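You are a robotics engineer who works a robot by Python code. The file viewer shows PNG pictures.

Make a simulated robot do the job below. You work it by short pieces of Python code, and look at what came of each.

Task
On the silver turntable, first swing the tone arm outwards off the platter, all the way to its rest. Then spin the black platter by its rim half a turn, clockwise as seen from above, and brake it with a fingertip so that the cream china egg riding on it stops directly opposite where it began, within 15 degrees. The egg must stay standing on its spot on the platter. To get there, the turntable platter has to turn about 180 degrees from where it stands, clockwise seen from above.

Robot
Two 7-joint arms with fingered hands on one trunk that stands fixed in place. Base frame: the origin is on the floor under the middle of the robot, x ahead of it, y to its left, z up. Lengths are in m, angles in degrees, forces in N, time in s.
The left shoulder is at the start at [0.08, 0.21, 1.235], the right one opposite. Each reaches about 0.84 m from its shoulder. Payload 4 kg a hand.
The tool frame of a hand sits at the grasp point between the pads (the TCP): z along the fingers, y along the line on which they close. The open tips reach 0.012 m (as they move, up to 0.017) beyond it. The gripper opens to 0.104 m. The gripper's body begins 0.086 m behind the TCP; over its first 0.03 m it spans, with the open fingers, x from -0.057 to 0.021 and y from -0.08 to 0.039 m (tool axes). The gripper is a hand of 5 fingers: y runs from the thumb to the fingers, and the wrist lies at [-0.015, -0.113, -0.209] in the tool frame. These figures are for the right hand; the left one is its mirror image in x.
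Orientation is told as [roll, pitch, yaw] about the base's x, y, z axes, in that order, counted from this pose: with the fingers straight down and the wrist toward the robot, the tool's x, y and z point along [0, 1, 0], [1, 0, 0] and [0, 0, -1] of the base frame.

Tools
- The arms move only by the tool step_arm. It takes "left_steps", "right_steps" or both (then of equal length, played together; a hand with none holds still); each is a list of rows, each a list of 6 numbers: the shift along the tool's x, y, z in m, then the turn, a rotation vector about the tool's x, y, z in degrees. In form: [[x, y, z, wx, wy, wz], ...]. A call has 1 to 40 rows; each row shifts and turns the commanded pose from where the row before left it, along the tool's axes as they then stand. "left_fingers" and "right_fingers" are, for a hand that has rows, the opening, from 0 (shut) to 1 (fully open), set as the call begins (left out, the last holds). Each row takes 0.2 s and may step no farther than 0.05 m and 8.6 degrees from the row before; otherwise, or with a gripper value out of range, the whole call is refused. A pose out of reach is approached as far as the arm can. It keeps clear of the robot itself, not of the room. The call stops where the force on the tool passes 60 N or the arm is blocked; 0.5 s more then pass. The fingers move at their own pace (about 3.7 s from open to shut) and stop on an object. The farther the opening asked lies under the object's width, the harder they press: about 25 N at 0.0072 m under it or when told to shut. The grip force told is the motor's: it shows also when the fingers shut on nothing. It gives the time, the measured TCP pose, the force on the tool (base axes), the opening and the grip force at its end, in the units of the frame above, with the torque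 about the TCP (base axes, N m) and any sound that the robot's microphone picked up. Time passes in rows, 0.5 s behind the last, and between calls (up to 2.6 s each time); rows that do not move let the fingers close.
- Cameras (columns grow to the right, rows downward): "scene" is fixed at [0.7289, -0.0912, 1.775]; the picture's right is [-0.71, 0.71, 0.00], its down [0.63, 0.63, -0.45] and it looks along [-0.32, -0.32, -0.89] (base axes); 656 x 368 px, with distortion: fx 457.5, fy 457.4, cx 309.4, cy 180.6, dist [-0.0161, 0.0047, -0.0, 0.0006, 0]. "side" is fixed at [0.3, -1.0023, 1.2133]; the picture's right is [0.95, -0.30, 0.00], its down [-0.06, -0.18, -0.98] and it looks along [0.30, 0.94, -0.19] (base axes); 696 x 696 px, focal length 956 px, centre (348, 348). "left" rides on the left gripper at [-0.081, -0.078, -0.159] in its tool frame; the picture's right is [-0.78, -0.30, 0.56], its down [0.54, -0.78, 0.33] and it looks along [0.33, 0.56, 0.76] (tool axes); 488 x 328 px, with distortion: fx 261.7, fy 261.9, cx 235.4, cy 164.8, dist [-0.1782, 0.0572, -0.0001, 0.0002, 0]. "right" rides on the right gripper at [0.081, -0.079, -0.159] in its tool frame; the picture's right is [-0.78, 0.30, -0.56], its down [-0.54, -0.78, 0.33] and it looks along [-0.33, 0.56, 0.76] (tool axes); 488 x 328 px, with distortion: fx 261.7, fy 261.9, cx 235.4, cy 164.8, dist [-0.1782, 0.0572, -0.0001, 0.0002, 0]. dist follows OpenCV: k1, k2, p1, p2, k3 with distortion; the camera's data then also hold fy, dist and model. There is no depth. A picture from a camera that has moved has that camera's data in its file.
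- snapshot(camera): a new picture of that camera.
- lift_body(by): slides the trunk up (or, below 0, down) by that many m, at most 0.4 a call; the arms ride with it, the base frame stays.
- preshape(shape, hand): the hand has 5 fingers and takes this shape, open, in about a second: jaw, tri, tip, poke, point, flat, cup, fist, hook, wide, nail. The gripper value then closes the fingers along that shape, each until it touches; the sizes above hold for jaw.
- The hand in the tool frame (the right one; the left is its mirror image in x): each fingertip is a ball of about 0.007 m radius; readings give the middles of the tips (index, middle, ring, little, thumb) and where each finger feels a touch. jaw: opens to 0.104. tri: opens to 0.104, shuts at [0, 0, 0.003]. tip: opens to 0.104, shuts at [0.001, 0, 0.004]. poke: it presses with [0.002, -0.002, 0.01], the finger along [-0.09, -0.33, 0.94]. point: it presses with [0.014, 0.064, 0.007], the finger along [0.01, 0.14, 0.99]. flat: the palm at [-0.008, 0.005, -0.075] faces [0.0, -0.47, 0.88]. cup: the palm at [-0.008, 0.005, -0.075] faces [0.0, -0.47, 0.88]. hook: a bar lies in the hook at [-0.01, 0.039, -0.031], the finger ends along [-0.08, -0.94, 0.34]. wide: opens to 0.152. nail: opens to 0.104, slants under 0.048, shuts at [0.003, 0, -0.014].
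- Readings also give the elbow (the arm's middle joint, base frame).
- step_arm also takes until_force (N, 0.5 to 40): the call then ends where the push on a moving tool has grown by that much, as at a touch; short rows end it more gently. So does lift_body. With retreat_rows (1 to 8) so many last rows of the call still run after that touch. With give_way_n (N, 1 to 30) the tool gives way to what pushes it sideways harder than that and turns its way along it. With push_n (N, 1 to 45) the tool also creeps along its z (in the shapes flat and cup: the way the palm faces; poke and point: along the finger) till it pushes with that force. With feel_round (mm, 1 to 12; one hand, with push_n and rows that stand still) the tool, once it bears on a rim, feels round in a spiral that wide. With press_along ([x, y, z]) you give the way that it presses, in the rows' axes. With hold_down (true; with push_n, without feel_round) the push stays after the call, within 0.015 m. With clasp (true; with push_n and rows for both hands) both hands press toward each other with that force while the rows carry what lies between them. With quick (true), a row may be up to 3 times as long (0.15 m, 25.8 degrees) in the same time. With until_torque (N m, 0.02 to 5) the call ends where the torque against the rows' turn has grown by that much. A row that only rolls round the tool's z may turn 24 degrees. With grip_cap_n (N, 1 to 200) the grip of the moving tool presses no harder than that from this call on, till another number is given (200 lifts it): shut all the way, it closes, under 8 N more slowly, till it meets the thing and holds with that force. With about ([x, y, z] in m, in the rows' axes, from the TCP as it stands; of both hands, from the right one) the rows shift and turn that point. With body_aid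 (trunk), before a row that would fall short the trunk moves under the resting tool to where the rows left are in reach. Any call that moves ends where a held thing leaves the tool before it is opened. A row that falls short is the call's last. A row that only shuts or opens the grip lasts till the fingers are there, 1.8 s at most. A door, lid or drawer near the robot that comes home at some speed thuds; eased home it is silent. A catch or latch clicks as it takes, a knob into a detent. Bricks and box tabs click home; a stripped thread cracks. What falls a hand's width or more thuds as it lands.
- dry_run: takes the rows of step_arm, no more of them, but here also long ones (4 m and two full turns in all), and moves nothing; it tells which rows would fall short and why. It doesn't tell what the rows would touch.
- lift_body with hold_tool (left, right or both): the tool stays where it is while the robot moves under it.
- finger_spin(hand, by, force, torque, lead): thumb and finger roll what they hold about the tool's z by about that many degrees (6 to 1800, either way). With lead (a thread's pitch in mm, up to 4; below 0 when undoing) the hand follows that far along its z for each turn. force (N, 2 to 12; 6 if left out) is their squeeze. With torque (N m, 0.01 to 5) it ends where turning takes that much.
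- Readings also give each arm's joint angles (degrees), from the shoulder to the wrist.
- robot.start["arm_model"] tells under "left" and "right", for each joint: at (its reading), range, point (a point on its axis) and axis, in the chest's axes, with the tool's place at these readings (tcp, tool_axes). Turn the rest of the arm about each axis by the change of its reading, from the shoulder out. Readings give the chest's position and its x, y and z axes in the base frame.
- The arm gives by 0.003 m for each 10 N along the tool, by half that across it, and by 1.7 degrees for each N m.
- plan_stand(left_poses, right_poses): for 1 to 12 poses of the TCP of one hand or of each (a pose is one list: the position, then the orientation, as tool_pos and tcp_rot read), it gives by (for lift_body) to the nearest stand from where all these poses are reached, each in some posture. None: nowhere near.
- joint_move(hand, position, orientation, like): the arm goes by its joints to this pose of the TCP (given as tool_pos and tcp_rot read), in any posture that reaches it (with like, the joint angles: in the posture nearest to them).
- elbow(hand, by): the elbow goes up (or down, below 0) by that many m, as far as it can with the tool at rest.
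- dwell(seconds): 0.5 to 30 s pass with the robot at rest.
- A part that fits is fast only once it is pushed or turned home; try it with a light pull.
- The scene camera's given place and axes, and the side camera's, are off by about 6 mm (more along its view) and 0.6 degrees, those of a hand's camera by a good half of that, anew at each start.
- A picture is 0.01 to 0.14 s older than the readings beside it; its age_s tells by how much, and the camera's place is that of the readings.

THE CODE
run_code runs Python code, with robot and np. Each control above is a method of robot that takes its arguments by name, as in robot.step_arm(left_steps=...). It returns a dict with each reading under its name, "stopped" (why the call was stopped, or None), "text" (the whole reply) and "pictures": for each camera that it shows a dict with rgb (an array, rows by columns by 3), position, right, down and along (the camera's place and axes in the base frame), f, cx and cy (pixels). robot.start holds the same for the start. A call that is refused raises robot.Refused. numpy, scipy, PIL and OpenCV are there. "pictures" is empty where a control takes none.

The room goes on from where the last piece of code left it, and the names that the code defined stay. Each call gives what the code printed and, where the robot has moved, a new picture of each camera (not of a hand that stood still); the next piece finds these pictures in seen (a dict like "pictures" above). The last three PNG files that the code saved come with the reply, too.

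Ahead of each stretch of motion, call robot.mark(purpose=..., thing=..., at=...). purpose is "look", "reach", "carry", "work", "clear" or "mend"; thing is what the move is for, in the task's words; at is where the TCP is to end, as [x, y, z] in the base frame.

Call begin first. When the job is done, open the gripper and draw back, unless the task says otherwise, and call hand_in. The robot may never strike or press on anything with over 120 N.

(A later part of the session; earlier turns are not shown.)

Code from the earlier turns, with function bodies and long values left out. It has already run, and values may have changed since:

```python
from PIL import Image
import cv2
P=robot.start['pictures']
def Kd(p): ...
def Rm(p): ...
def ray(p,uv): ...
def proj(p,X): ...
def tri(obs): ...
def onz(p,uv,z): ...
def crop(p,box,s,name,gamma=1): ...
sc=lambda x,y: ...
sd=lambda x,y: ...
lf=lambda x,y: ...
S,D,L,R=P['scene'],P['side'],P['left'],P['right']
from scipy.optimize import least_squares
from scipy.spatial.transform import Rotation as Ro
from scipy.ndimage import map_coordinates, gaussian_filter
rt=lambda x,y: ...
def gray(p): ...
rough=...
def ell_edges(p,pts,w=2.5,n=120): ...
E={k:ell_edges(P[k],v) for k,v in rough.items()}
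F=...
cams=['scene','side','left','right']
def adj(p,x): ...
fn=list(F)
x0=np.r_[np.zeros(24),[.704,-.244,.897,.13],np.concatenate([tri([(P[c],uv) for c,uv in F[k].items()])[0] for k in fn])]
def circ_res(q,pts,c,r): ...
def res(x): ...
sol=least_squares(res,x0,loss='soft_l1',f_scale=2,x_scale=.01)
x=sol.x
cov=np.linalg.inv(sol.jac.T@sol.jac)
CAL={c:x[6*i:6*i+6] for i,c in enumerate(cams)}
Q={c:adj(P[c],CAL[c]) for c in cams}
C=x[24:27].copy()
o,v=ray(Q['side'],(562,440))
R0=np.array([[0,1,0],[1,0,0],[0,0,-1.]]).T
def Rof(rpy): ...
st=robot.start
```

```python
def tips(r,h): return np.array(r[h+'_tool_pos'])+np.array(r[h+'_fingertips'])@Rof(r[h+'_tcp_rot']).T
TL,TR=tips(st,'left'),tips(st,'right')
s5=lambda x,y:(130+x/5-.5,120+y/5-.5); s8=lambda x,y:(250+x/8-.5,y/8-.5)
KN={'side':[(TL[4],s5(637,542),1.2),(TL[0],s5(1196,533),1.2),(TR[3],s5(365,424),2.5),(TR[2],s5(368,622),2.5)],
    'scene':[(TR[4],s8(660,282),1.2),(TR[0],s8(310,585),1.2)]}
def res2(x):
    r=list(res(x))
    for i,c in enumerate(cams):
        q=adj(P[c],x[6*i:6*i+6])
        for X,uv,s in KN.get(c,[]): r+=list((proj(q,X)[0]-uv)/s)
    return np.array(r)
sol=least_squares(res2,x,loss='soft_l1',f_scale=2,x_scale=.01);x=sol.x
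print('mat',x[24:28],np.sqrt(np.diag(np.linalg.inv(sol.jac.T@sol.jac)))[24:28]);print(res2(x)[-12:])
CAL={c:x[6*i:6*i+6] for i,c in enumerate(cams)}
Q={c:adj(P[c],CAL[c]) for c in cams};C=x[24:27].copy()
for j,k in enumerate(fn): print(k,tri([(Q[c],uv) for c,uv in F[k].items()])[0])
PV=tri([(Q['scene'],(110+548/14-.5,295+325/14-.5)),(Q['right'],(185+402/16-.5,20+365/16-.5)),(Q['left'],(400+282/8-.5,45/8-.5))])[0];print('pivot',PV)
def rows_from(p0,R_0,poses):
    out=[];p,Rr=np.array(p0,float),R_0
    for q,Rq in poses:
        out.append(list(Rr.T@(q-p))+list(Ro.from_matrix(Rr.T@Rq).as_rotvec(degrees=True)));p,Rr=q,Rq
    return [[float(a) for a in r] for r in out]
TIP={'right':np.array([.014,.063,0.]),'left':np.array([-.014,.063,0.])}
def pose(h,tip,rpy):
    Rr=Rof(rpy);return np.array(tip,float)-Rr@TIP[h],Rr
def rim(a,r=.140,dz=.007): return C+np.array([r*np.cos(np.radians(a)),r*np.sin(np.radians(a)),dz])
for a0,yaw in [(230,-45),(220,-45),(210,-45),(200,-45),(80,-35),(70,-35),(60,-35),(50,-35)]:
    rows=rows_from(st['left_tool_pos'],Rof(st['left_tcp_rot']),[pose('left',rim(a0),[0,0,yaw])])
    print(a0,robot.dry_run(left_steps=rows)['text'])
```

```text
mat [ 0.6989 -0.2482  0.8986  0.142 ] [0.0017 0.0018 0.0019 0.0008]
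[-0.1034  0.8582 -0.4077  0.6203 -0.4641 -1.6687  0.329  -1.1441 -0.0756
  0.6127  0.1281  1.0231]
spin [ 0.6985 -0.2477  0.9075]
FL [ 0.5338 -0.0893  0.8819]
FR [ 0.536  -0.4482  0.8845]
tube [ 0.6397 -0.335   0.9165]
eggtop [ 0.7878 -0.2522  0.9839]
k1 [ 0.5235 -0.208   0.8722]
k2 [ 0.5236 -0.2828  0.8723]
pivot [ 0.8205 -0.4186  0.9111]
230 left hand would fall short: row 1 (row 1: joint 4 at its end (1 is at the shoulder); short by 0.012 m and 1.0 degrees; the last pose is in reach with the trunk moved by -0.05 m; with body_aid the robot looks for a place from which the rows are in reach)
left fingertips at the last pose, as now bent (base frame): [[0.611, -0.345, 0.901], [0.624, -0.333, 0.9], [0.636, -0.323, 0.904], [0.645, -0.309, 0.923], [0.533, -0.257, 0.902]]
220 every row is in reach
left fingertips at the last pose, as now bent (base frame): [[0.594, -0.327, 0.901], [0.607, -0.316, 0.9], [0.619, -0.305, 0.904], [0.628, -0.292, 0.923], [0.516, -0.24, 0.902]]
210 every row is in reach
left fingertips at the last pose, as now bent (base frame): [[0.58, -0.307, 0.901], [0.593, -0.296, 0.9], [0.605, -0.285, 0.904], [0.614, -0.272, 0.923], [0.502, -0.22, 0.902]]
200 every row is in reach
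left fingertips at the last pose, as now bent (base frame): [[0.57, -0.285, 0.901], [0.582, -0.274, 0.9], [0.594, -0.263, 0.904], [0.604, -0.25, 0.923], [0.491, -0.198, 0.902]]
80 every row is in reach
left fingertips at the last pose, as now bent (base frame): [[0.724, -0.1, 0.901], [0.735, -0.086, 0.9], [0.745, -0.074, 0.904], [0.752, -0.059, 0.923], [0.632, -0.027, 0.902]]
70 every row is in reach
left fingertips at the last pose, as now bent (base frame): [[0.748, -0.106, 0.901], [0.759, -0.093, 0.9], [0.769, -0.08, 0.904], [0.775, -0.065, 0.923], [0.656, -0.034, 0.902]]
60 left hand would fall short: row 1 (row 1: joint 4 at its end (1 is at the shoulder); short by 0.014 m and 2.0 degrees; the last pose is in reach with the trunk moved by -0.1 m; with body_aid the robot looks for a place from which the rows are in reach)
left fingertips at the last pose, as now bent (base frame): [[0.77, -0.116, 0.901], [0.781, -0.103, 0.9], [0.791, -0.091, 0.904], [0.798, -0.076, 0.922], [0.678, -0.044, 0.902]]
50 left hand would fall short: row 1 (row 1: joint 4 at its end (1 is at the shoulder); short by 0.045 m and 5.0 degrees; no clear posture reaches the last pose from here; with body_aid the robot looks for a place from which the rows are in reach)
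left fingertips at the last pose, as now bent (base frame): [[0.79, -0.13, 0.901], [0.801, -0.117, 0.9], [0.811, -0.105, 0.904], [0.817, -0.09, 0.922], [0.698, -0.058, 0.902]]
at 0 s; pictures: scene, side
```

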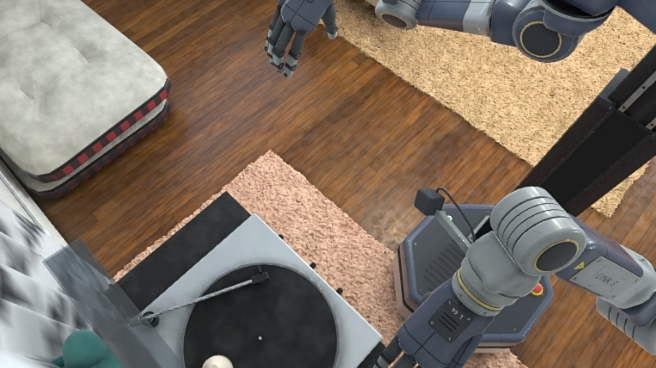

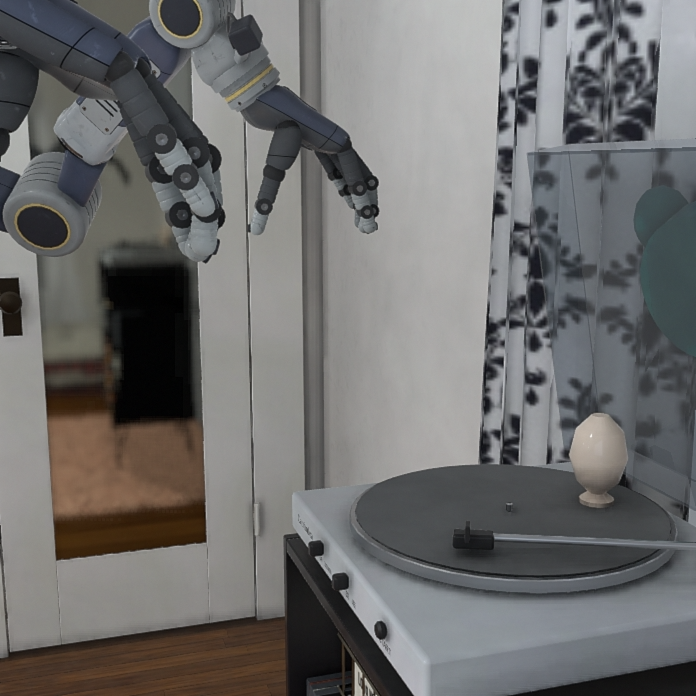

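```python
robot.mark(purpose='reach',thing='tone arm',at=[0.575,-0.30,0.93])
r=robot.preshape(shape='point',hand='right');print(r['text'])
```

```text
clock: 1.6
left_tool_pos: [0.5676, -0.0605, 1.1555]
left_tcp_rot: [0.0, 0.1, 0.8]
left_ft_force: [-1.0, 0.4, 0.0]
left_torque: [-0.03, 0.0, 0.01]
left_grip_width: 0.1035
left_grasp_force: 0.1
left_shape: jaw
left_fingertips: [[-0.0054, 0.0582, 0.0032], [0.0106, 0.0592, 0.0036], [0.0266, 0.06, 0.0001], [0.0428, 0.0567, -0.0191], [0.0008, -0.0586, 0.0018]]
left_joint angles: [-15.7, 77.6, -32.1, 57.5, 13.4, -100.3, 39.2]
left_elbow: [0.3617, 0.1438, 1.1532]
right_tool_pos: [0.3213, -0.4922, 1.1743]
right_tcp_rot: [-2.3, 0.6, 0.0]
right_ft_force: [-0.4, -0.9, 0.4]
right_torque: [-0.02, -0.01, 0.0]
right_grip_width: 0.0002
right_grasp_force: 0.2
right_shape: point
right_fingertips: [[0.0134, 0.0666, -0.002], [-0.0087, -0.0066, -0.0544], [-0.0252, -0.0088, -0.0586], [-0.0374, -0.0114, -0.0602], [0.0182, 0.0343, -0.0274]]
right_joint angles: [83.9, 70.6, -33.0, 97.3, 70.0, -111.6, -8.3]
right_elbow: [0.0987, -0.4846, 1.1163]
trunk travel left (down, up): [-0.61, 0.23]
chest position: [-0.0466, -0.0023, 1.2395]
chest axes: [[0.9993, -0.0001, 0.0375], [0.0, 1.0, 0.0018], [-0.0375, -0.0018, 0.9993]]
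at 2 s; pictures: scene, right, side
```

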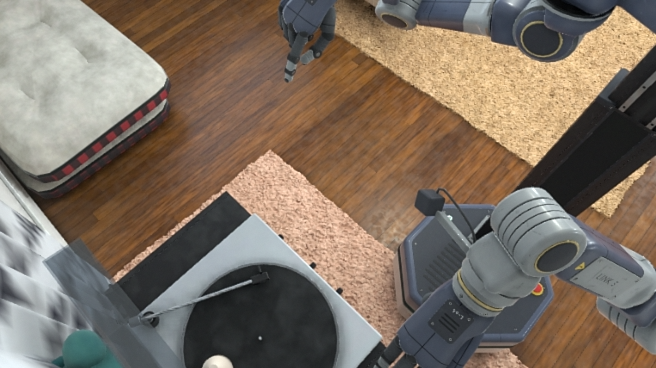

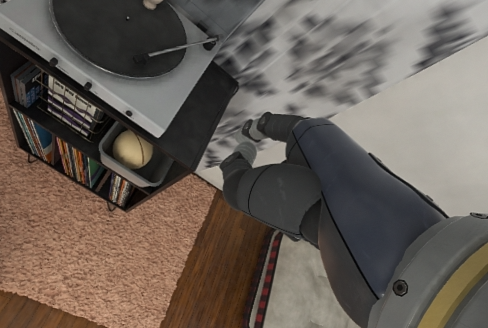

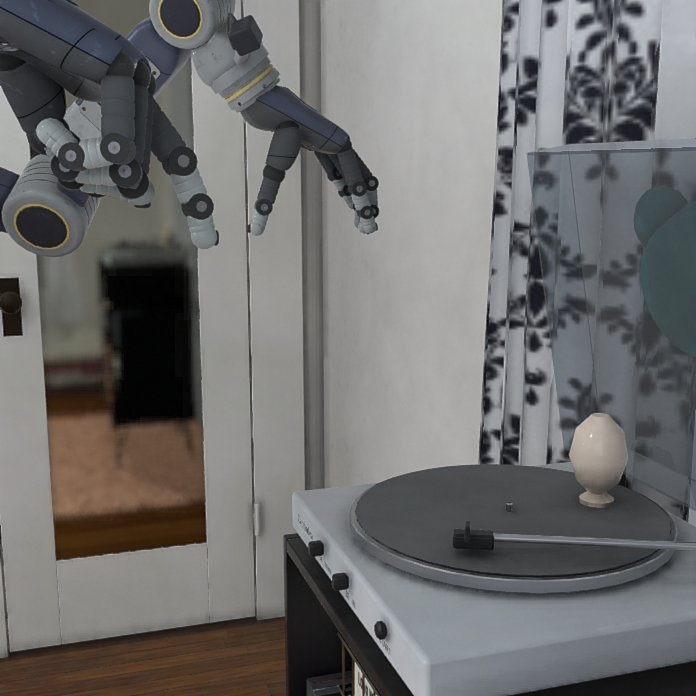

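```python
from scipy.spatial.transform import Slerp
TIP['right']=np.array(r['right_fingertips'][0])
def cur(r,h): return np.array(r[h+'_tool_pos']),Rof(r[h+'_tcp_rot'])
def bez(Ps,n,ease=True):
    t=np.linspace(0,1,400)[:,None];Ps=[np.array(p,float) for p in Ps]
    B=(1-t)**3*Ps[0]+3*(1-t)**2*t*Ps[1]+3*(1-t)*t*t*Ps[2]+t**3*Ps[3]
    s=np.r_[0,np.cumsum(np.linalg.norm(np.diff(B,axis=0),axis=1))];u=np.arange(1,n+1)/n
    if ease:u=u*u*(3-2*u)
    return np.array([np.interp(u*s[-1],s,B[:,i]) for i in range(3)]).T,u
def path(r,h,Ps,rpy,n,rot_end=.85):
    p0,R_0=cur(r,h);pts,u=bez([p0+R_0@TIP[h]]+Ps,n)
    sl=Slerp([0,1],Ro.from_matrix([R_0,Rof(rpy)]))
    poses=[]
    for q,a in zip(pts,u):
        Rr=sl(min(1,a/rot_end)).as_matrix();poses.append((q-Rr@TIP[h],Rr))
    return poses,pts
TUBE=np.array([.6397,-.335]);d=TUBE-PV[:2];a_arm0=np.degrees(np.arctan2(d[1],-d[0]));print('arm angle',a_arm0,np.linalg.norm(d))
def armpt(a,l,off,z=.9145):
    a=np.radians(a);u=np.array([-np.cos(a),np.sin(a)]);n=np.array([np.sin(a),np.cos(a)])
    return np.r_[PV[:2]+l*u+off*n,z]
T0=armpt(a_arm0,.208,.0145+.010);print(T0)
RPY_R=[-6,8,-12]
t0=tips(r,'right')[0]
poses,pts=path(r,'right',[t0+[.11,.07,-.05],T0+[0,0,.15],T0],RPY_R,16)
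print(pts[-7:])
rows=rows_from(*cur(r,'right'),poses)
dr=robot.dry_run(right_steps=rows);print(dr['text'])
if 'every row is in reach' in dr['text']:
    robot.mark(purpose='reach',thing='tone arm',at=[float(a) for a in poses[-1][0]])
    r=robot.step_arm(right_steps=rows);print(r['text']);print(tips(r,'right')[0],poses[-1][0])
    crop(r['pictures']['side'],(380,440,560,600),6,'a.png',.7)
    crop(r['pictures']['right'],(170,60,350,200),6,'b.png',.7)
```

```text
arm angle 24.810605508746836 0.19916602974716754
[ 0.642  -0.3091  0.9145]
[[ 0.6009 -0.3372  1.0371]
 [ 0.6193 -0.3247  1.0086]
 [ 0.6317 -0.3162  0.9799]
 [ 0.6384 -0.3115  0.9537]
 [ 0.6412 -0.3096  0.9329]
 [ 0.6419 -0.3091  0.9193]
 [ 0.642  -0.3091  0.9145]]
every row is in reach
right fingertips at the last pose, as now bent (base frame): [[0.644, -0.308, 0.915], [0.577, -0.312, 0.979], [0.572, -0.327, 0.986], [0.569, -0.338, 0.988], [0.618, -0.296, 0.944]]
clock: 5.9
left_tool_pos: [0.5692, -0.0601, 1.1549]
left_tcp_rot: [0.1, 0.2, 0.8]
left_ft_force: [0.1, 1.3, 0.1]
left_torque: [0.01, 0.03, 0.03]
left_grip_width: 0.1035
left_grasp_force: 0.0
left_shape: jaw
left_fingertips: [[-0.0054, 0.0582, 0.0032], [0.0106, 0.0592, 0.0036], [0.0266, 0.06, 0.0001], [0.0428, 0.0567, -0.0191], [0.0008, -0.0586, 0.0018]]
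left_joint angles: [-15.8, 77.6, -32.1, 57.5, 13.3, -100.5, 39.3]
left_elbow: [0.3632, 0.1388, 1.1547]
right_tool_pos: [0.5766, -0.3092, 0.9241]
right_tcp_rot: [-5.5, 7.8, -12.0]
right_ft_force: [1.4, 0.7, -0.2]
right_torque: [0.04, 0.0, 0.02]
right_grip_width: 0.0002
right_grasp_force: 0.1
right_shape: point
right_fingertips: [[0.0146, 0.0626, -0.0002], [-0.0097, -0.0068, -0.0569], [-0.0253, -0.0093, -0.0628], [-0.0372, -0.0102, -0.0678], [0.0169, 0.0315, -0.0265]]
right_joint angles: [42.2, 62.2, -71.9, 67.6, 38.4, -74.1, 31.3]
right_elbow: [0.2633, -0.4038, 1.088]
right joints allow a turn about the tool's z of: [110.0, -100.0]
trunk travel left (down, up): [-0.61, 0.23]
chest position: [-0.0453, -0.0014, 1.239]
chest axes: [[0.9993, 0.0, 0.0365], [0.0, 1.0, 0.0012], [-0.0365, -0.0012, 0.9993]]
[ 0.6401 -0.3078  0.9144] [ 0.5746 -0.3086  0.9232]
Traceback (most recent call last):
  File "code8", line 32, in <module>
    crop(r['pictures']['side'],(380,440,560,600),6,'a.png',.7)
         ~~~~~~~~~~~~~^^^^^^^^
KeyError: 'side'
at 6 s; pictures: scene, right, side
```

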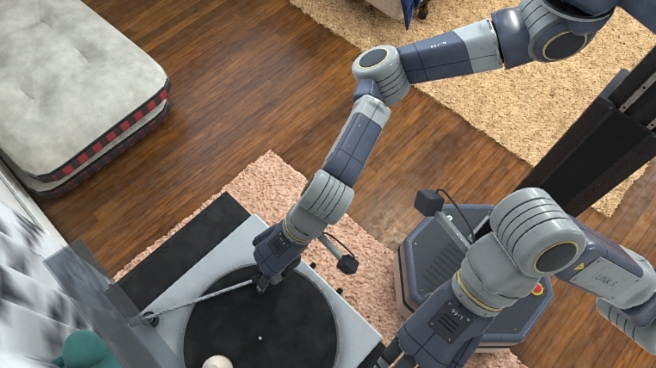

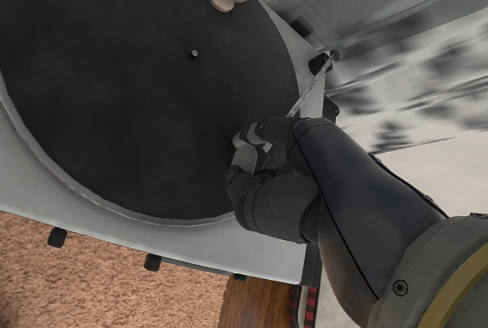

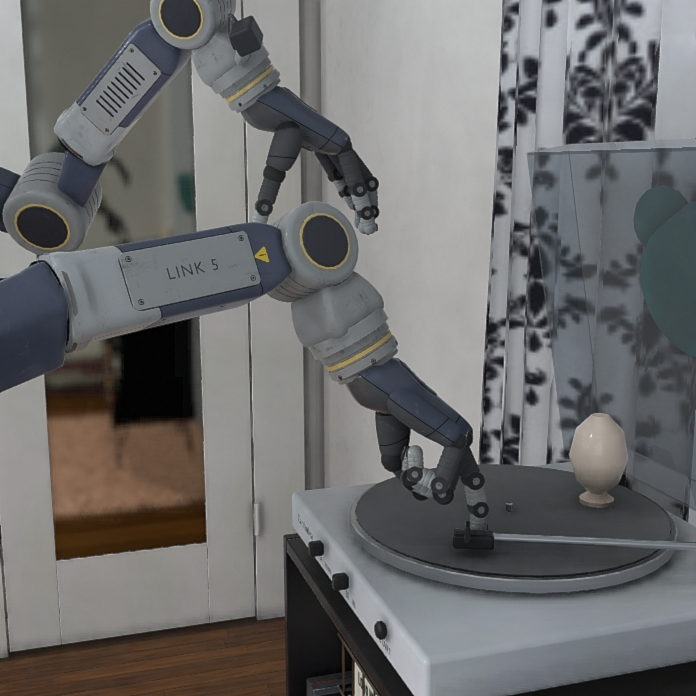

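```python
TIP['right']=np.array(r['right_fingertips'][0])
qr=adj(seen['right'],CAL['right']);print('spindle predicted',proj(qr,[.6985,-.2477,.9075]))
t0=tips(r,'right')[0]
pts=[t0+(armpt(a_arm0,.209,.0145)-t0)*s for s in (.25,.6,1)]
pts+=[armpt(a,.209,.0145) for a in np.linspace(a_arm0,7,14)[1:]]
pts+=[armpt(a,.209,.0145) for a in np.linspace(7,-7,25)[1:]]
poses=[pose('right',p,RPY_R) for p in pts]
rows=rows_from(*cur(r,'right'),poses)
robot.mark(purpose='work',thing='tone arm',at=[float(a) for a in pose('right',armpt(0,.209,.0145),RPY_R)[0]])
r=robot.step_arm(right_steps=rows,until_force=3.5);print(r['text'])
t=tips(r,'right')[0];d=t[:2]-PV[:2];print(t,np.degrees(np.arctan2(d[1],-d[0])-np.arcsin(.0145/np.linalg.norm(d))))
```

```text
spindle predicted [[197.3796  54.9487]]
clock: 13.1
left_tool_pos: [0.5691, -0.0599, 1.1544]
left_tcp_rot: [0.0, 0.1, 0.8]
left_ft_force: [-0.9, 0.3, -0.9]
left_torque: [0.02, -0.03, 0.02]
left_grip_width: 0.1035
left_grasp_force: 0.0
left_shape: jaw
left_fingertips: [[-0.0054, 0.0582, 0.0032], [0.0106, 0.0592, 0.0036], [0.0266, 0.06, 0.0001], [0.0428, 0.0567, -0.0191], [0.0008, -0.0586, 0.0018]]
left_joint angles: [-15.8, 77.4, -32.2, 57.6, 13.3, -100.3, 39.3]
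left_elbow: [0.359, 0.1429, 1.1551]
right_tool_pos: [0.5491, -0.4089, 0.9261]
right_tcp_rot: [-6.2, 7.9, -11.6]
right_ft_force: [0.4, 3.0, -0.8]
right_torque: [0.06, 0.0, 0.26]
right_grip_width: 0.0962
right_grasp_force: 0.1
right_shape: point
right_fingertips: [[0.0138, 0.0621, -0.0008], [-0.0097, -0.0068, -0.0569], [-0.0253, -0.0093, -0.0628], [-0.0372, -0.0102, -0.0678], [0.0169, 0.0315, -0.0265]]
right_touch: [[0.0094, 0.063, -0.001], -, -, -, -]
right_joint angles: [54.7, 61.8, -70.8, 67.5, 42.5, -70.9, 17.3]
right_elbow: [0.2188, -0.4349, 1.0868]
right joints allow a turn about the tool's z of: [120.0, -90.0]
trunk travel left (down, up): [-0.611, 0.229]
chest position: [-0.0455, -0.0012, 1.2394]
chest axes: [[0.9993, 0.0001, 0.0366], [-0.0001, 1.0, 0.0008], [-0.0366, -0.0008, 0.9993]]
stopped in row 33 (right hand): the force on the tool changed by as much as was asked; the commanded pose now lies on the row's line, as far along as the tool got
[ 0.612  -0.4077  0.9169] -1.0041851419488954
at 13 s; pictures: scene, right, side
```

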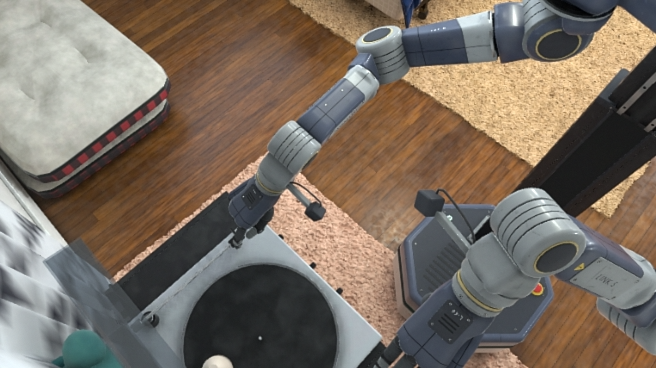

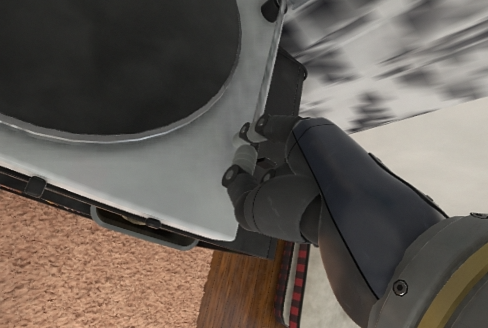

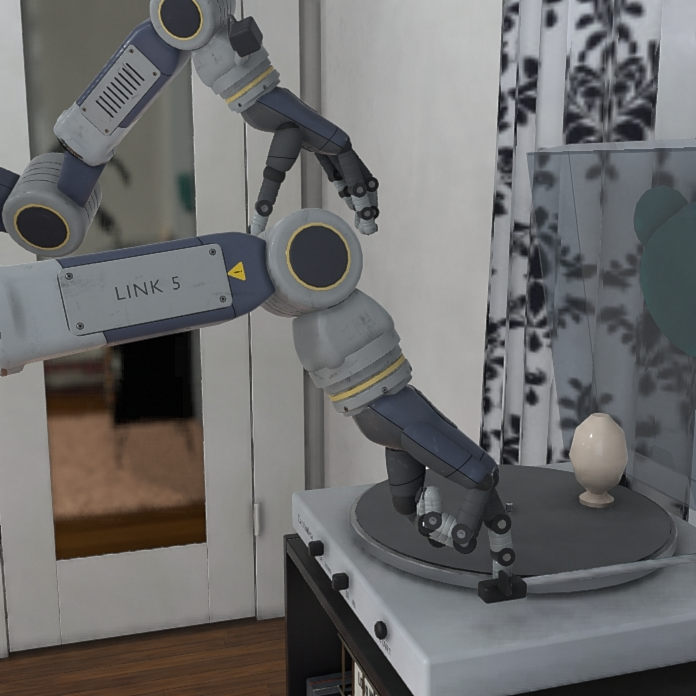

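```python
import time
t0=tips(r,'right')[0]
T1=np.array([.51,-.49,1.01])
poses,pts=path(r,'right',[t0+[0,.02,.06],T1+[.05,.06,0],T1],RPY_R,10)
print(pts[:5])
rows=rows_from(*cur(r,'right'),poses)
robot.mark(purpose='clear',thing='tone arm',at=[float(a) for a in poses[-1][0]])
r=robot.step_arm(right_steps=rows);print(r['clock'],r['stopped'],r['right_tool_pos'],r['pictures'].keys())
for i in range(4):
    if i==3: time.sleep(1)
    w=time.time();s=robot.snapshot(camera='scene');print(s.get('clock'),s['pictures']['scene']['age_s'],time.time()-w)
print(s['text'],s.keys())
```

```text
[[ 0.6124 -0.4056  0.9212]
 [ 0.6106 -0.4029  0.935 ]
 [ 0.6041 -0.4032  0.9549]
 [ 0.5908 -0.4105  0.9752]
 [ 0.573  -0.4245  0.991 ]]
16.1 None [0.4462, -0.4912, 1.0186] dict_keys([])
None 0.1 1.30519700050354
None 0.1 0.46086573600769043
None 0.1 0.5142092704772949
None 0.1 0.8010954856872559
taken dict_keys(['stopped', 'text', 'taken', 'pictures'])
at 16 s; pictures: scene, right, side
```

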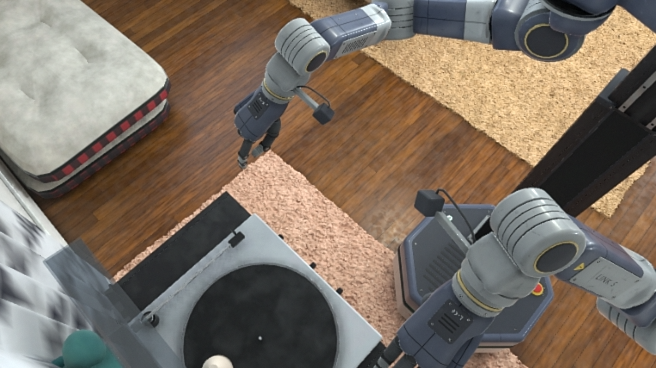

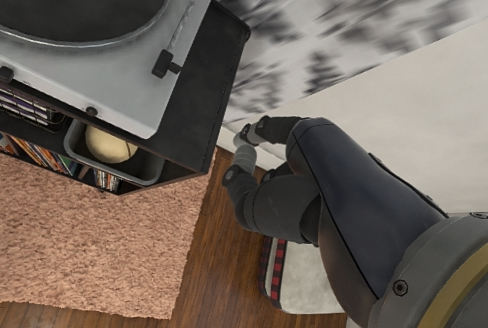

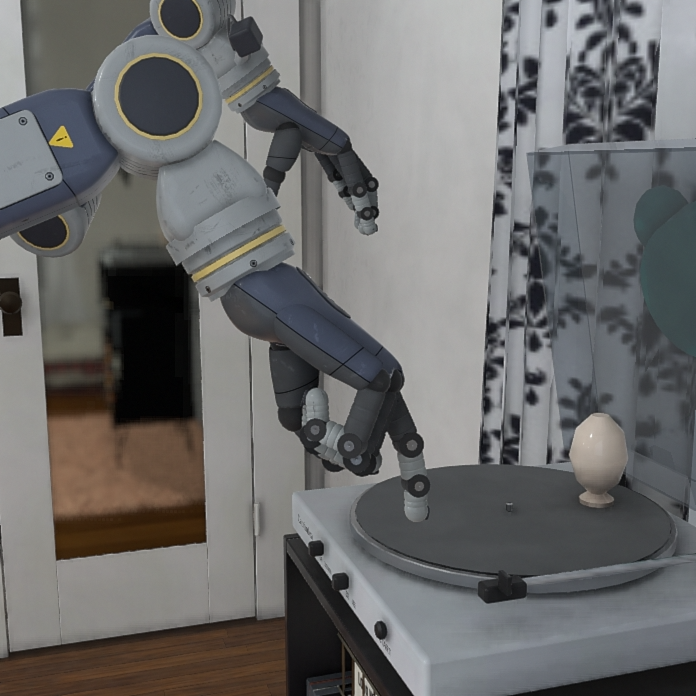

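```python
REST=seen
RPY_L=[0,0,-42]
robot.mark(purpose='reach',thing='black platter rim',at=[float(a) for a in pose('left',rim(210),RPY_L)[0]])
r=robot.preshape(shape='point',hand='left');print(r['clock'],r['left_tool_pos'],r['left_tcp_rot'],r['left_fingertips'])
TIP['left']=np.array([-.0142,.0626,0])
t0=tips(r,'left')[0];T0=rim(210,dz=.007+.008)
poses,pts=path(r,'left',[t0+[-.01,-.09,-.05],T0+[0,0,.12],T0],RPY_L,14)
more=[pose('left',rim(a),RPY_L) for a in range(210,69,-10)]
print(robot.dry_run(left_steps=rows_from(*cur(r,'left'),poses+more))['text'])
for a in (210,180,150,120,90,70):
    p,Rr=pose('left',rim(a),RPY_L);w=p+Rr@[.015,-.113,-.209];print(a,w,np.linalg.norm(w-[.08,.21,1.225]),p+Rr@[-.081,-.078,-.159])
p,Rr=cur(r,'right');print('right wrist, cam',p+Rr@[-.015,-.113,-.209],p+Rr@[.081,-.078,-.159],r['right_elbow'])
print(seen['scene']['rgb'][358:368:3,205:232:5].reshape(-1,3).tolist(),seen['scene']['rgb'][250,260],seen['scene']['rgb'][330,360])
```

```text
17.8 [0.5683, -0.06, 1.1534] [0.1, 0.1, 0.8] [[-0.0137, 0.062, -0.0007], [0.0101, -0.0087, -0.0518], [0.025, -0.0114, -0.057], [0.037, -0.0106, -0.0599], [-0.0189, 0.0334, -0.027]]
every row is in reach
left fingertips at the last pose, as now bent (base frame): [[0.747, -0.116, 0.905], [0.711, -0.051, 0.957], [0.719, -0.038, 0.962], [0.727, -0.029, 0.965], [0.722, -0.1, 0.932]]
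210 [ 0.4667 -0.179   1.1146] 0.5594888630910064 [ 0.4285 -0.2737  1.0646]
180 [ 0.4479 -0.109   1.1146] 0.49931642814789334 [ 0.4097 -0.2037  1.0646]
150 [ 0.4667 -0.039   1.1146] 0.4729851752088651 [ 0.4285 -0.1337  1.0646]
120 [0.5179 0.0123 1.1146] 0.4930335112458616 [ 0.4797 -0.0825  1.0646]
90 [0.5879 0.031  1.1146] 0.5497533147901442 [ 0.5497 -0.0637  1.0646]
70 [0.6358 0.0226 1.1146] 0.5968740360500051 [ 0.5976 -0.0722  1.0646]
right wrist, cam [ 0.3659 -0.4671  1.2413] [ 0.4109 -0.3848  1.177 ] [0.1329, -0.4771, 1.1074]
[[33, 36, 36], [218, 214, 203], [241, 234, 218], [244, 236, 220], [212, 206, 193], [34, 34, 34], [134, 133, 128], [219, 214, 202], [249, 243, 227], [249, 242, 225], [237, 228, 212], [114, 111, 103], [182, 182, 173], [213, 207, 194], [241, 235, 220], [248, 241, 225], [234, 225, 209], [206, 198, 187], [164, 163, 152], [202, 198, 185], [201, 195, 182], [242, 234, 217], [232, 223, 206], [214, 204, 189]] [169 182 186] [179 187 192]
at 18 s; pictures: scene, left, side
```

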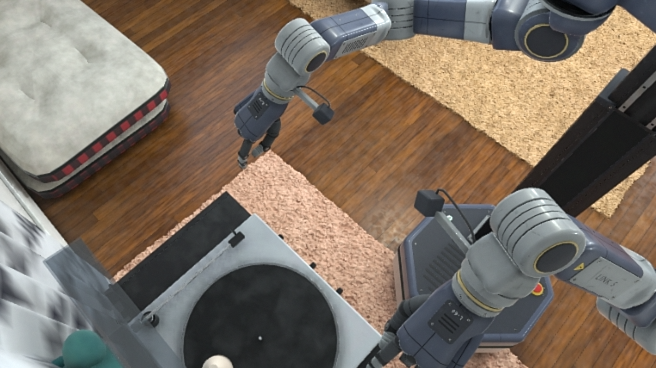

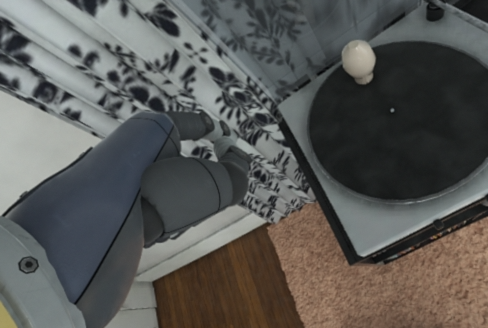

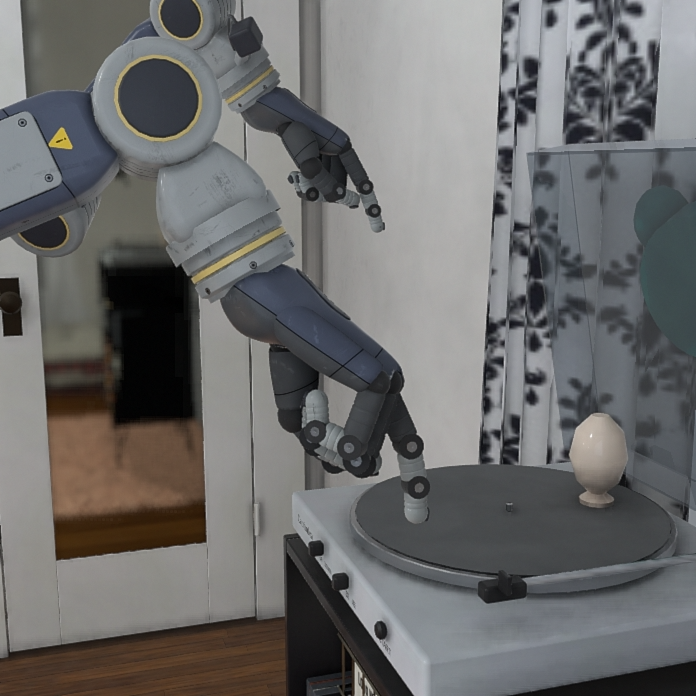

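```python
def rpyL(a): return [0,-10,float(np.interp(a,[60,222],[-30,-45]))]
RR=.139
T0=rim(222,RR,.007+.008)
poses,pts=path(r,'left',[t0+[0,-.10,-.07],T0+[0,0,.10],T0],rpyL(222),15)
more=[pose('left',rim(a,RR),rpyL(a)) for a in list(range(222,69,-10))+[66,62,58,54]]
print(robot.dry_run(left_steps=rows_from(*cur(r,'left'),poses+more))['text'],len(poses+more))
for a in (222,210,180,150,120,90,76,60):
    p,Rr=pose('left',rim(a,RR),rpyL(a));w=p+Rr@[.015,-.113,-.209];print(a,w,np.linalg.norm(w-[.08,.21,1.225]),p+Rr@[-.081,-.078,-.159])
p,Rr=cur(r,'right');rc=p+Rr@[.081,-.078,-.159]
print([round(float(np.linalg.norm(p+Rr@[-.081,-.078,-.159]-rc)),3) for p,Rr in poses]);print(pts)
```

```text
every row is in reach
left fingertips at the last pose, as now bent (base frame): [[0.78, -0.135, 0.904], [0.725, -0.075, 0.944], [0.729, -0.06, 0.948], [0.735, -0.05, 0.951], [0.749, -0.123, 0.926]] 35
222 [ 0.4683 -0.1726  1.0809] 0.5638402378738938 [ 0.4309 -0.271   1.0378]
210 [ 0.448  -0.1516  1.0809] 0.535639181434239 [ 0.4125 -0.2507  1.0378]
180 [ 0.4215 -0.0886  1.0809] 0.4759396268554614 [ 0.3909 -0.1893  1.0378]
150 [ 0.4325 -0.026   1.0809] 0.4480182722229285 [ 0.4068 -0.1281  1.0378]
120 [0.4762 0.0176 1.0809] 0.46337216315092744 [ 0.4554 -0.0856  1.0378]
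90 [0.5388 0.0286 1.0809] 0.5139476040381967 [ 0.5231 -0.0754  1.0378]
76 [0.5694 0.0209 1.0809] 0.544052408012476 [ 0.556  -0.0835  1.0378]
60 [0.6018 0.0021 1.0809] 0.5798803650776875 [ 0.5912 -0.1026  1.0378]
[0.286, 0.276, 0.261, 0.243, 0.222, 0.2, 0.179, 0.162, 0.149, 0.145, 0.15, 0.155, 0.163, 0.171, 0.175]
[[ 0.6311 -0.0772  1.1506]
 [ 0.6308 -0.0884  1.1431]
 [ 0.6299 -0.1058  1.1319]
 [ 0.6282 -0.1285  1.1179]
 [ 0.6255 -0.1552  1.1018]
 [ 0.6219 -0.1847  1.084 ]
 [ 0.6176 -0.2155  1.0646]
 [ 0.6129 -0.2462  1.0438]
 [ 0.608  -0.275   1.0217]
 [ 0.6035 -0.3002  0.9984]
 [ 0.5998 -0.3201  0.9744]
 [ 0.5972 -0.3331  0.9513]
 [ 0.596  -0.3393  0.9316]
 [ 0.5956 -0.3411  0.9184]
 [ 0.5956 -0.3412  0.9136]]
at 18 s; pictures: scene, side
```

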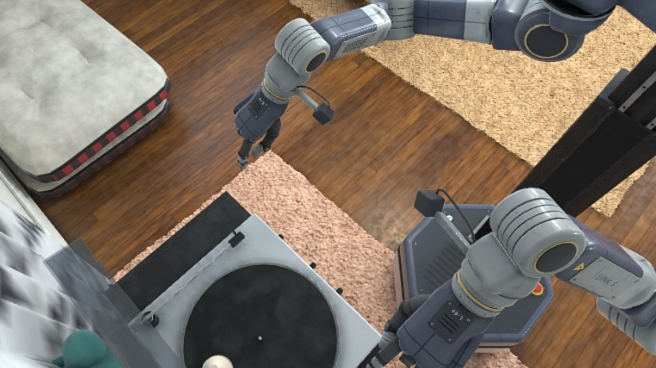

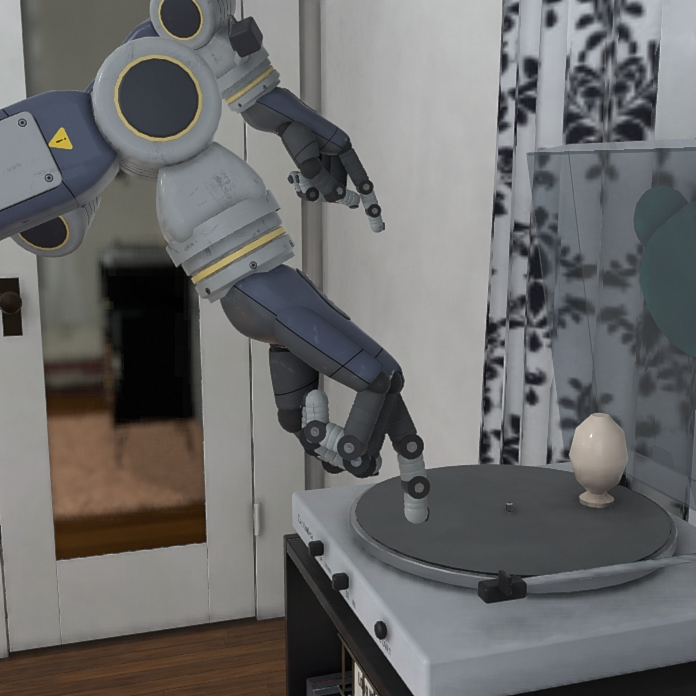

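```python
RPY_L=[0,-10,-36]
poses,pts=path(r,'left',[t0+[0,-.10,-.07],T0+[0,0,.10],T0],RPY_L,15)
more=[pose('left',rim(a,RR),RPY_L) for a in list(range(222,69,-10))+[66,62,58]]
dr=robot.dry_run(left_steps=rows_from(*cur(r,'left'),poses+more))['text'];print(dr[:200])
assert 'every row is in reach' in dr
RL=Rof(RPY_L)
def show(r,h='left'):
    t=tips(r,h)[0];d=t-C
    print('clock',r['clock'],'stop',r['stopped'],'\n pos',r[h+'_tool_pos'],r[h+'_tcp_rot'],'F',r[h+'_ft_force'],'T',r[h+'_torque'],'tip',r[h+'_fingertips'][0],r.get(h+'_touch'),'\n tip base',t,'r',np.hypot(d[0],d[1]),'ang',np.degrees(np.arctan2(d[1],d[0]))%360,r['trunk travel left (down, up)'])
robot.mark(purpose='reach',thing='black platter rim',at=[float(a) for a in pose('left',rim(222,RR),RPY_L)[0]])
r=robot.step_arm(left_steps=rows_from(*cur(r,'left'),poses));show(r);print(poses[-1][0]);r_above=r
if r['stopped'] is None and abs(np.hypot(*(tips(r,'left')[0]-C)[:2])-RR)<.004:
    dn=[float(a) for a in RL.T@[0,0,-.0015]]+[0,0,0]
    r=robot.step_arm(left_steps=[dn]*12,until_force=3);show(r)
```

```text
every row is in reach
left fingertips at the last pose, as now bent (base frame): [[0.773, -0.129, 0.905], [0.724, -0.064, 0.944], [0.73, -0.05, 0.948], [0.736, -0.04, 0.951], [0.743, -0.114, 0.926]]
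clock 21.9 stop None 
 pos [0.5547, -0.2915, 0.9045] [-0.1, -10.8, -35.6] F [-0.3, -0.4, 0.0] T [0.02, -0.03, 0.06] tip [-0.0136, 0.0624, -0.0007] None 
 tip base [ 0.5965 -0.3382  0.9169] r 0.1363129589221951 ang 221.31063723845645 [-0.611, 0.229]
[ 0.5541 -0.2935  0.9027]
clock 24.4 stop stopped in row 10 (left hand): the force on the tool changed by as much as was asked; the commanded pose now lies on the row's line, as far along as the tool got 
 pos [0.5537, -0.2896, 0.8888] [-0.1, -11.3, -35.8] F [-0.9, -1.8, 7.2] T [-0.32, -0.3, -0.13] tip [-0.015, 0.0651, -0.0012] [[-0.0149, 0.065, 0.0027], None, None, None, None] 
 tip base [ 0.5965 -0.339   0.9028] r 0.13684974199947647 ang 221.56339931362965 [-0.611, 0.229]
at 24 s; pictures: scene, left, side
```

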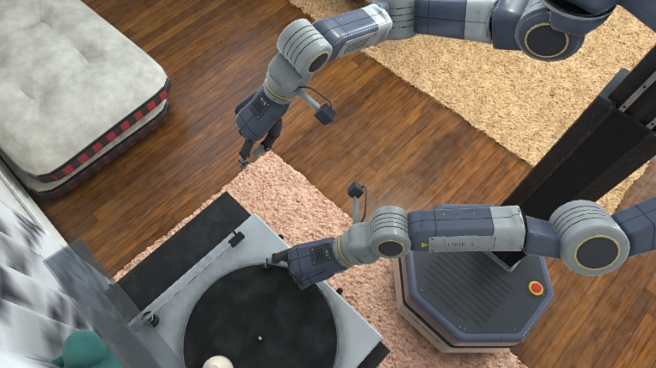

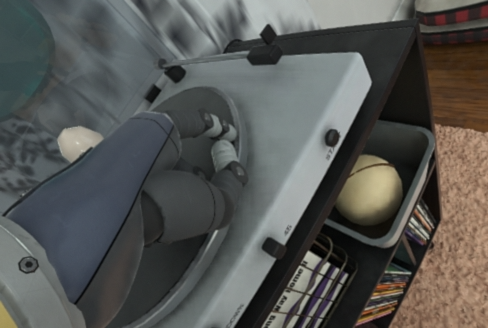

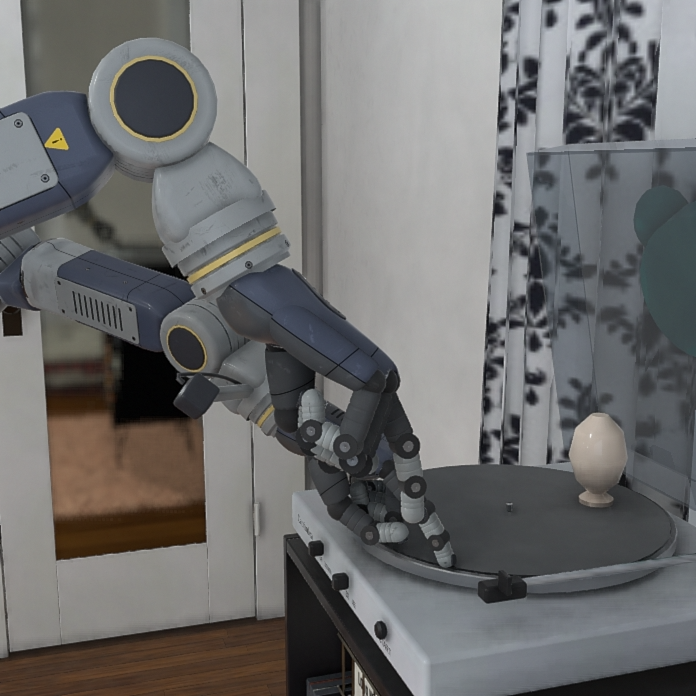

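```python
r=robot.dwell(seconds=0.5);show(r)
crop(seen['side'],(340,480,540,620),6,'a.png',.7)
crop(seen['left'],(150,70,290,200),7,'b.png',.7)
t=tips(r,'left')[0]
print(proj(Q['side'],t),proj(Q['scene'],t),proj(adj(seen['left'],CAL['left']),t))
```

```text
clock 24.9 stop None 
 pos [0.554, -0.2888, 0.8897] [0.2, -11.1, -36.0] F [-2.2, -2.7, 11.7] T [-0.48, -0.49, -0.23] tip [-0.0149, 0.0656, -0.0008] [[-0.0149, 0.0646, 0.0029], None, None, None, None] 
 tip base [ 0.5972 -0.3386  0.9031] r 0.1360938735384109 ang 221.64477078731184 [-0.611, 0.229]
[[446.8624 559.3603]] [[266.9517 266.5154]] [[225.9072 133.2654]]
at 25 s; pictures: scene, side, a.png, b.png
```

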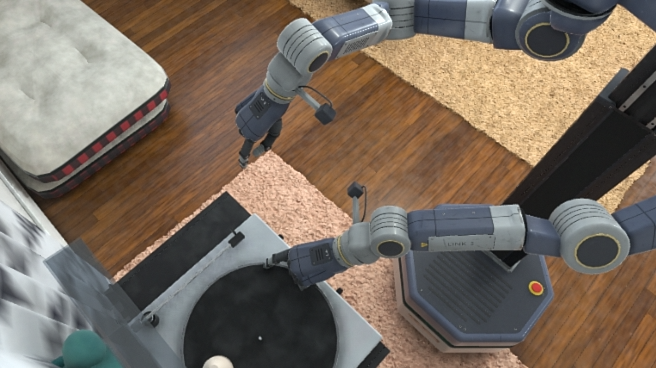

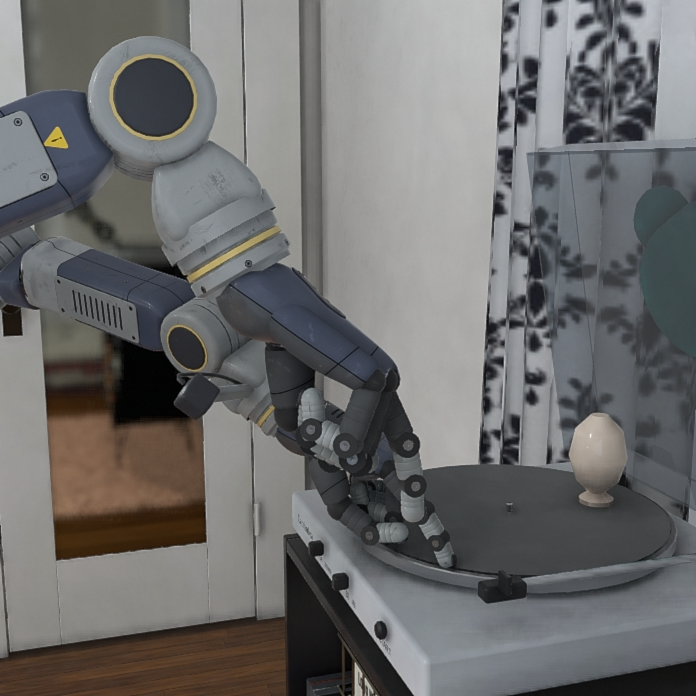

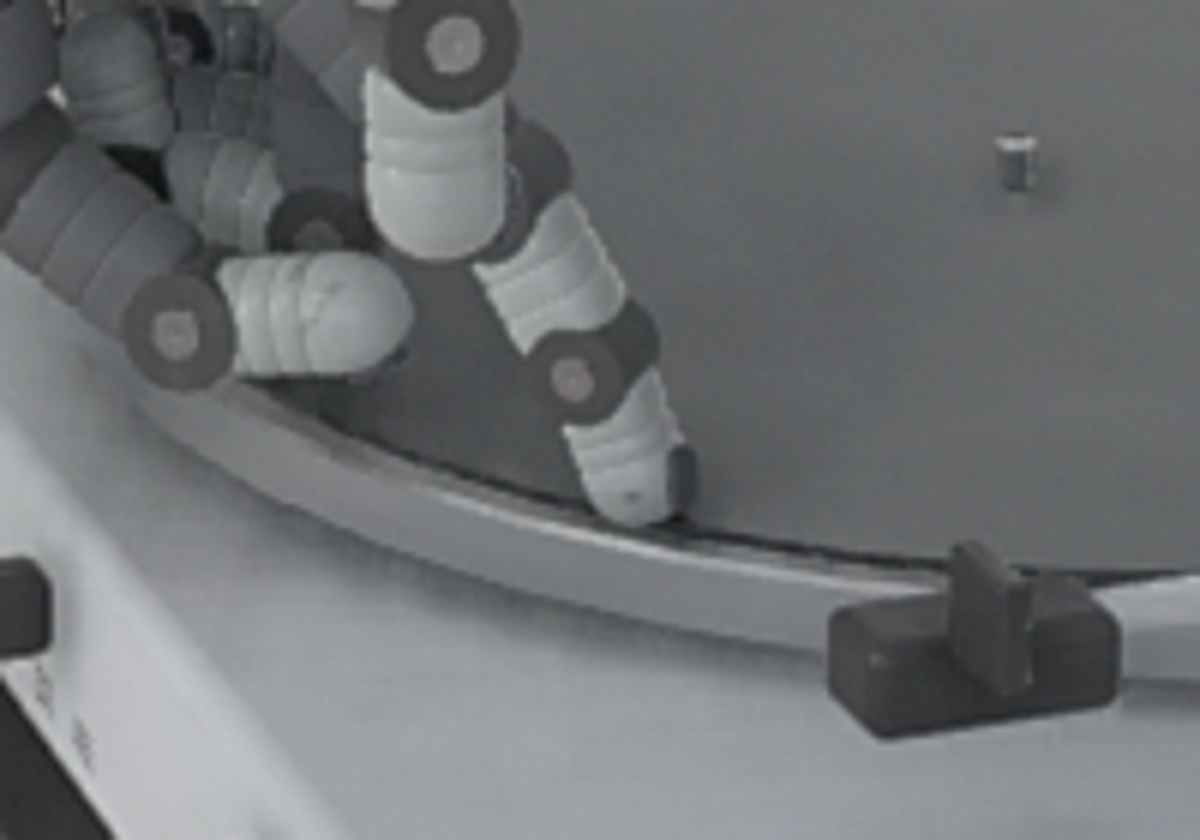

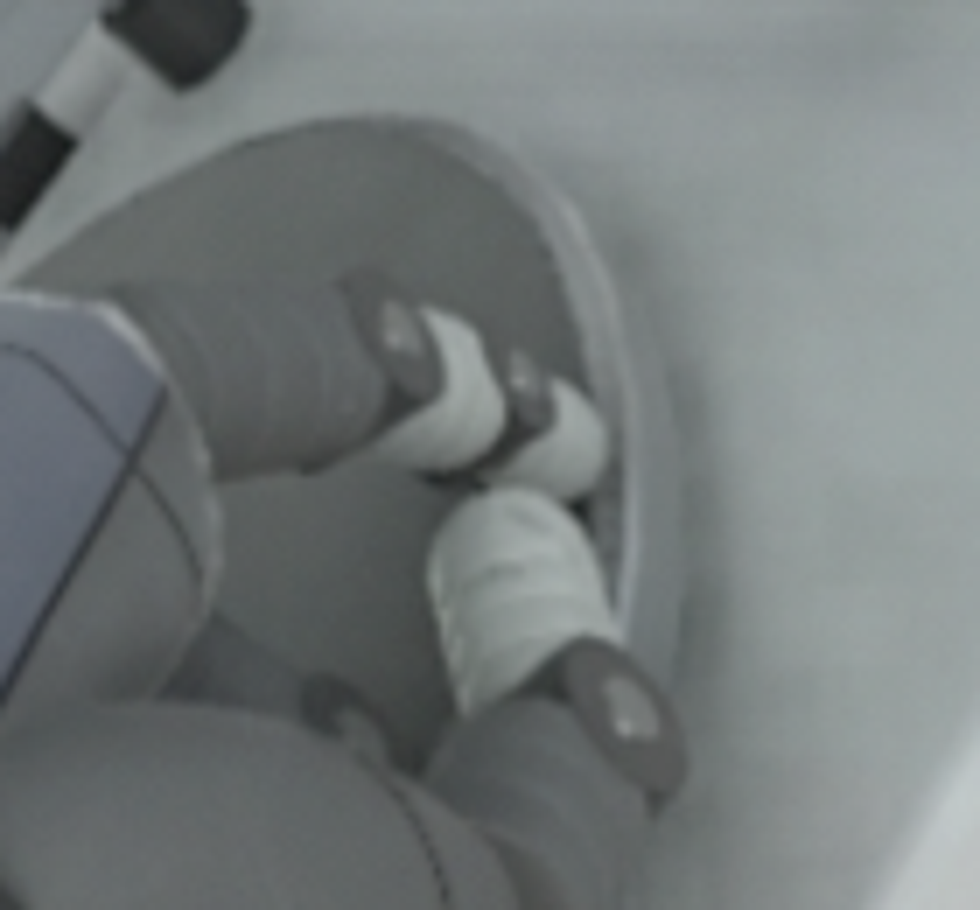

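```python
def egg_angle(pic):
    q=adj(pic,CAL['scene']);a=pic['rgb'].astype(int)
    m=((a[...,0]>140)&(a[...,0]>a[...,2]+6)&(a[...,0]-a[...,1]<20)).astype(np.uint8)
    t=np.linspace(0,2*np.pi,60);poly=proj(q,np.c_[C[0]+.128*np.cos(t),C[1]+.128*np.sin(t),np.full(60,.947)])
    reg=np.zeros_like(m);cv2.fillPoly(reg,[poly.astype(np.int32)],1)
    n,lab,stt,cen=cv2.connectedComponentsWithStats(cv2.morphologyEx(m*reg,cv2.MORPH_OPEN,np.ones((3,3),np.uint8)))
    i=1+stt[1:,4].argmax();X=onz(q,cen[i],.947);d=X-C
    return np.degrees(np.arctan2(d[1],d[0])),np.hypot(d[0],d[1]),stt[i,4]
A0=np.degrees(np.arctan2(-.2522-C[1],.7878-C[0]));print('start angle',A0)
seq=[(1.5,.7),(4,1.2),(7,1.2),(9.5,1.2)]+[(11,1.2)]*9+[(11,12),(4,17),(1,16),(1,12),(2,6),(3.5,.7),(1.5,.5),(.3,.5)]
def arc_rows(a0,z0,seq,rad=.138):
    a=a0;p=rim(a,rad,z0/1000);rows=[]
    for da,z in seq:
        a-=da;q=rim(a,rad,z/1000);rows.append([float(v) for v in RL.T@(q-p)]+[0.,0.,0.]);p=q
    return rows,a
rows,a_f=arc_rows(221.7,0,seq)
dr=robot.dry_run(left_steps=rows)['text'];assert 'every row is in reach' in dr,dr
end=np.array(r['left_tool_pos'])+RL@np.sum(rows,0)[:3]
robot.mark(purpose='work',thing='black platter (spin by its rim, brake with a fingertip)',at=[float(v) for v in end])
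r=robot.step_arm(left_steps=rows)
if r['left_ft_force'][2]<1.5 and not r.get('left_touch'):
    r1=r;r=robot.step_arm(left_steps=[[0]*6]*3,push_n=3,press_along=[float(v) for v in RL.T@[0,0,-1]]);show(r1)
show(r);print(a_f,[l for l in r['text'].split('\n') if 'sound' in l])
e=egg_angle(robot.snapshot(camera='scene')['pictures']['scene']);print(e,'turned cw',(A0-e[0])%360)
```

```text
start angle -2.593378664433642
clock 29.5 stop None 
 pos [0.6887, -0.065, 0.8918] [0.5, -10.6, -35.2] F [-0.2, -1.4, 2.8] T [-0.11, -0.1, -0.04] tip [-0.0143, 0.064, -0.0018] [[-0.0147, 0.0637, 0.0044], None, None, None, None] 
 tip base [ 0.7316 -0.1128  0.9052] r 0.13928402078754779 ang 76.42239770676153 [-0.611, 0.229]
76.39999999999999 []
(np.float64(-160.94498429125298), np.float64(0.09481917937562832), np.int32(524)) turned cw 158.35160562681935
at 30 s; pictures: scene, left, side
```

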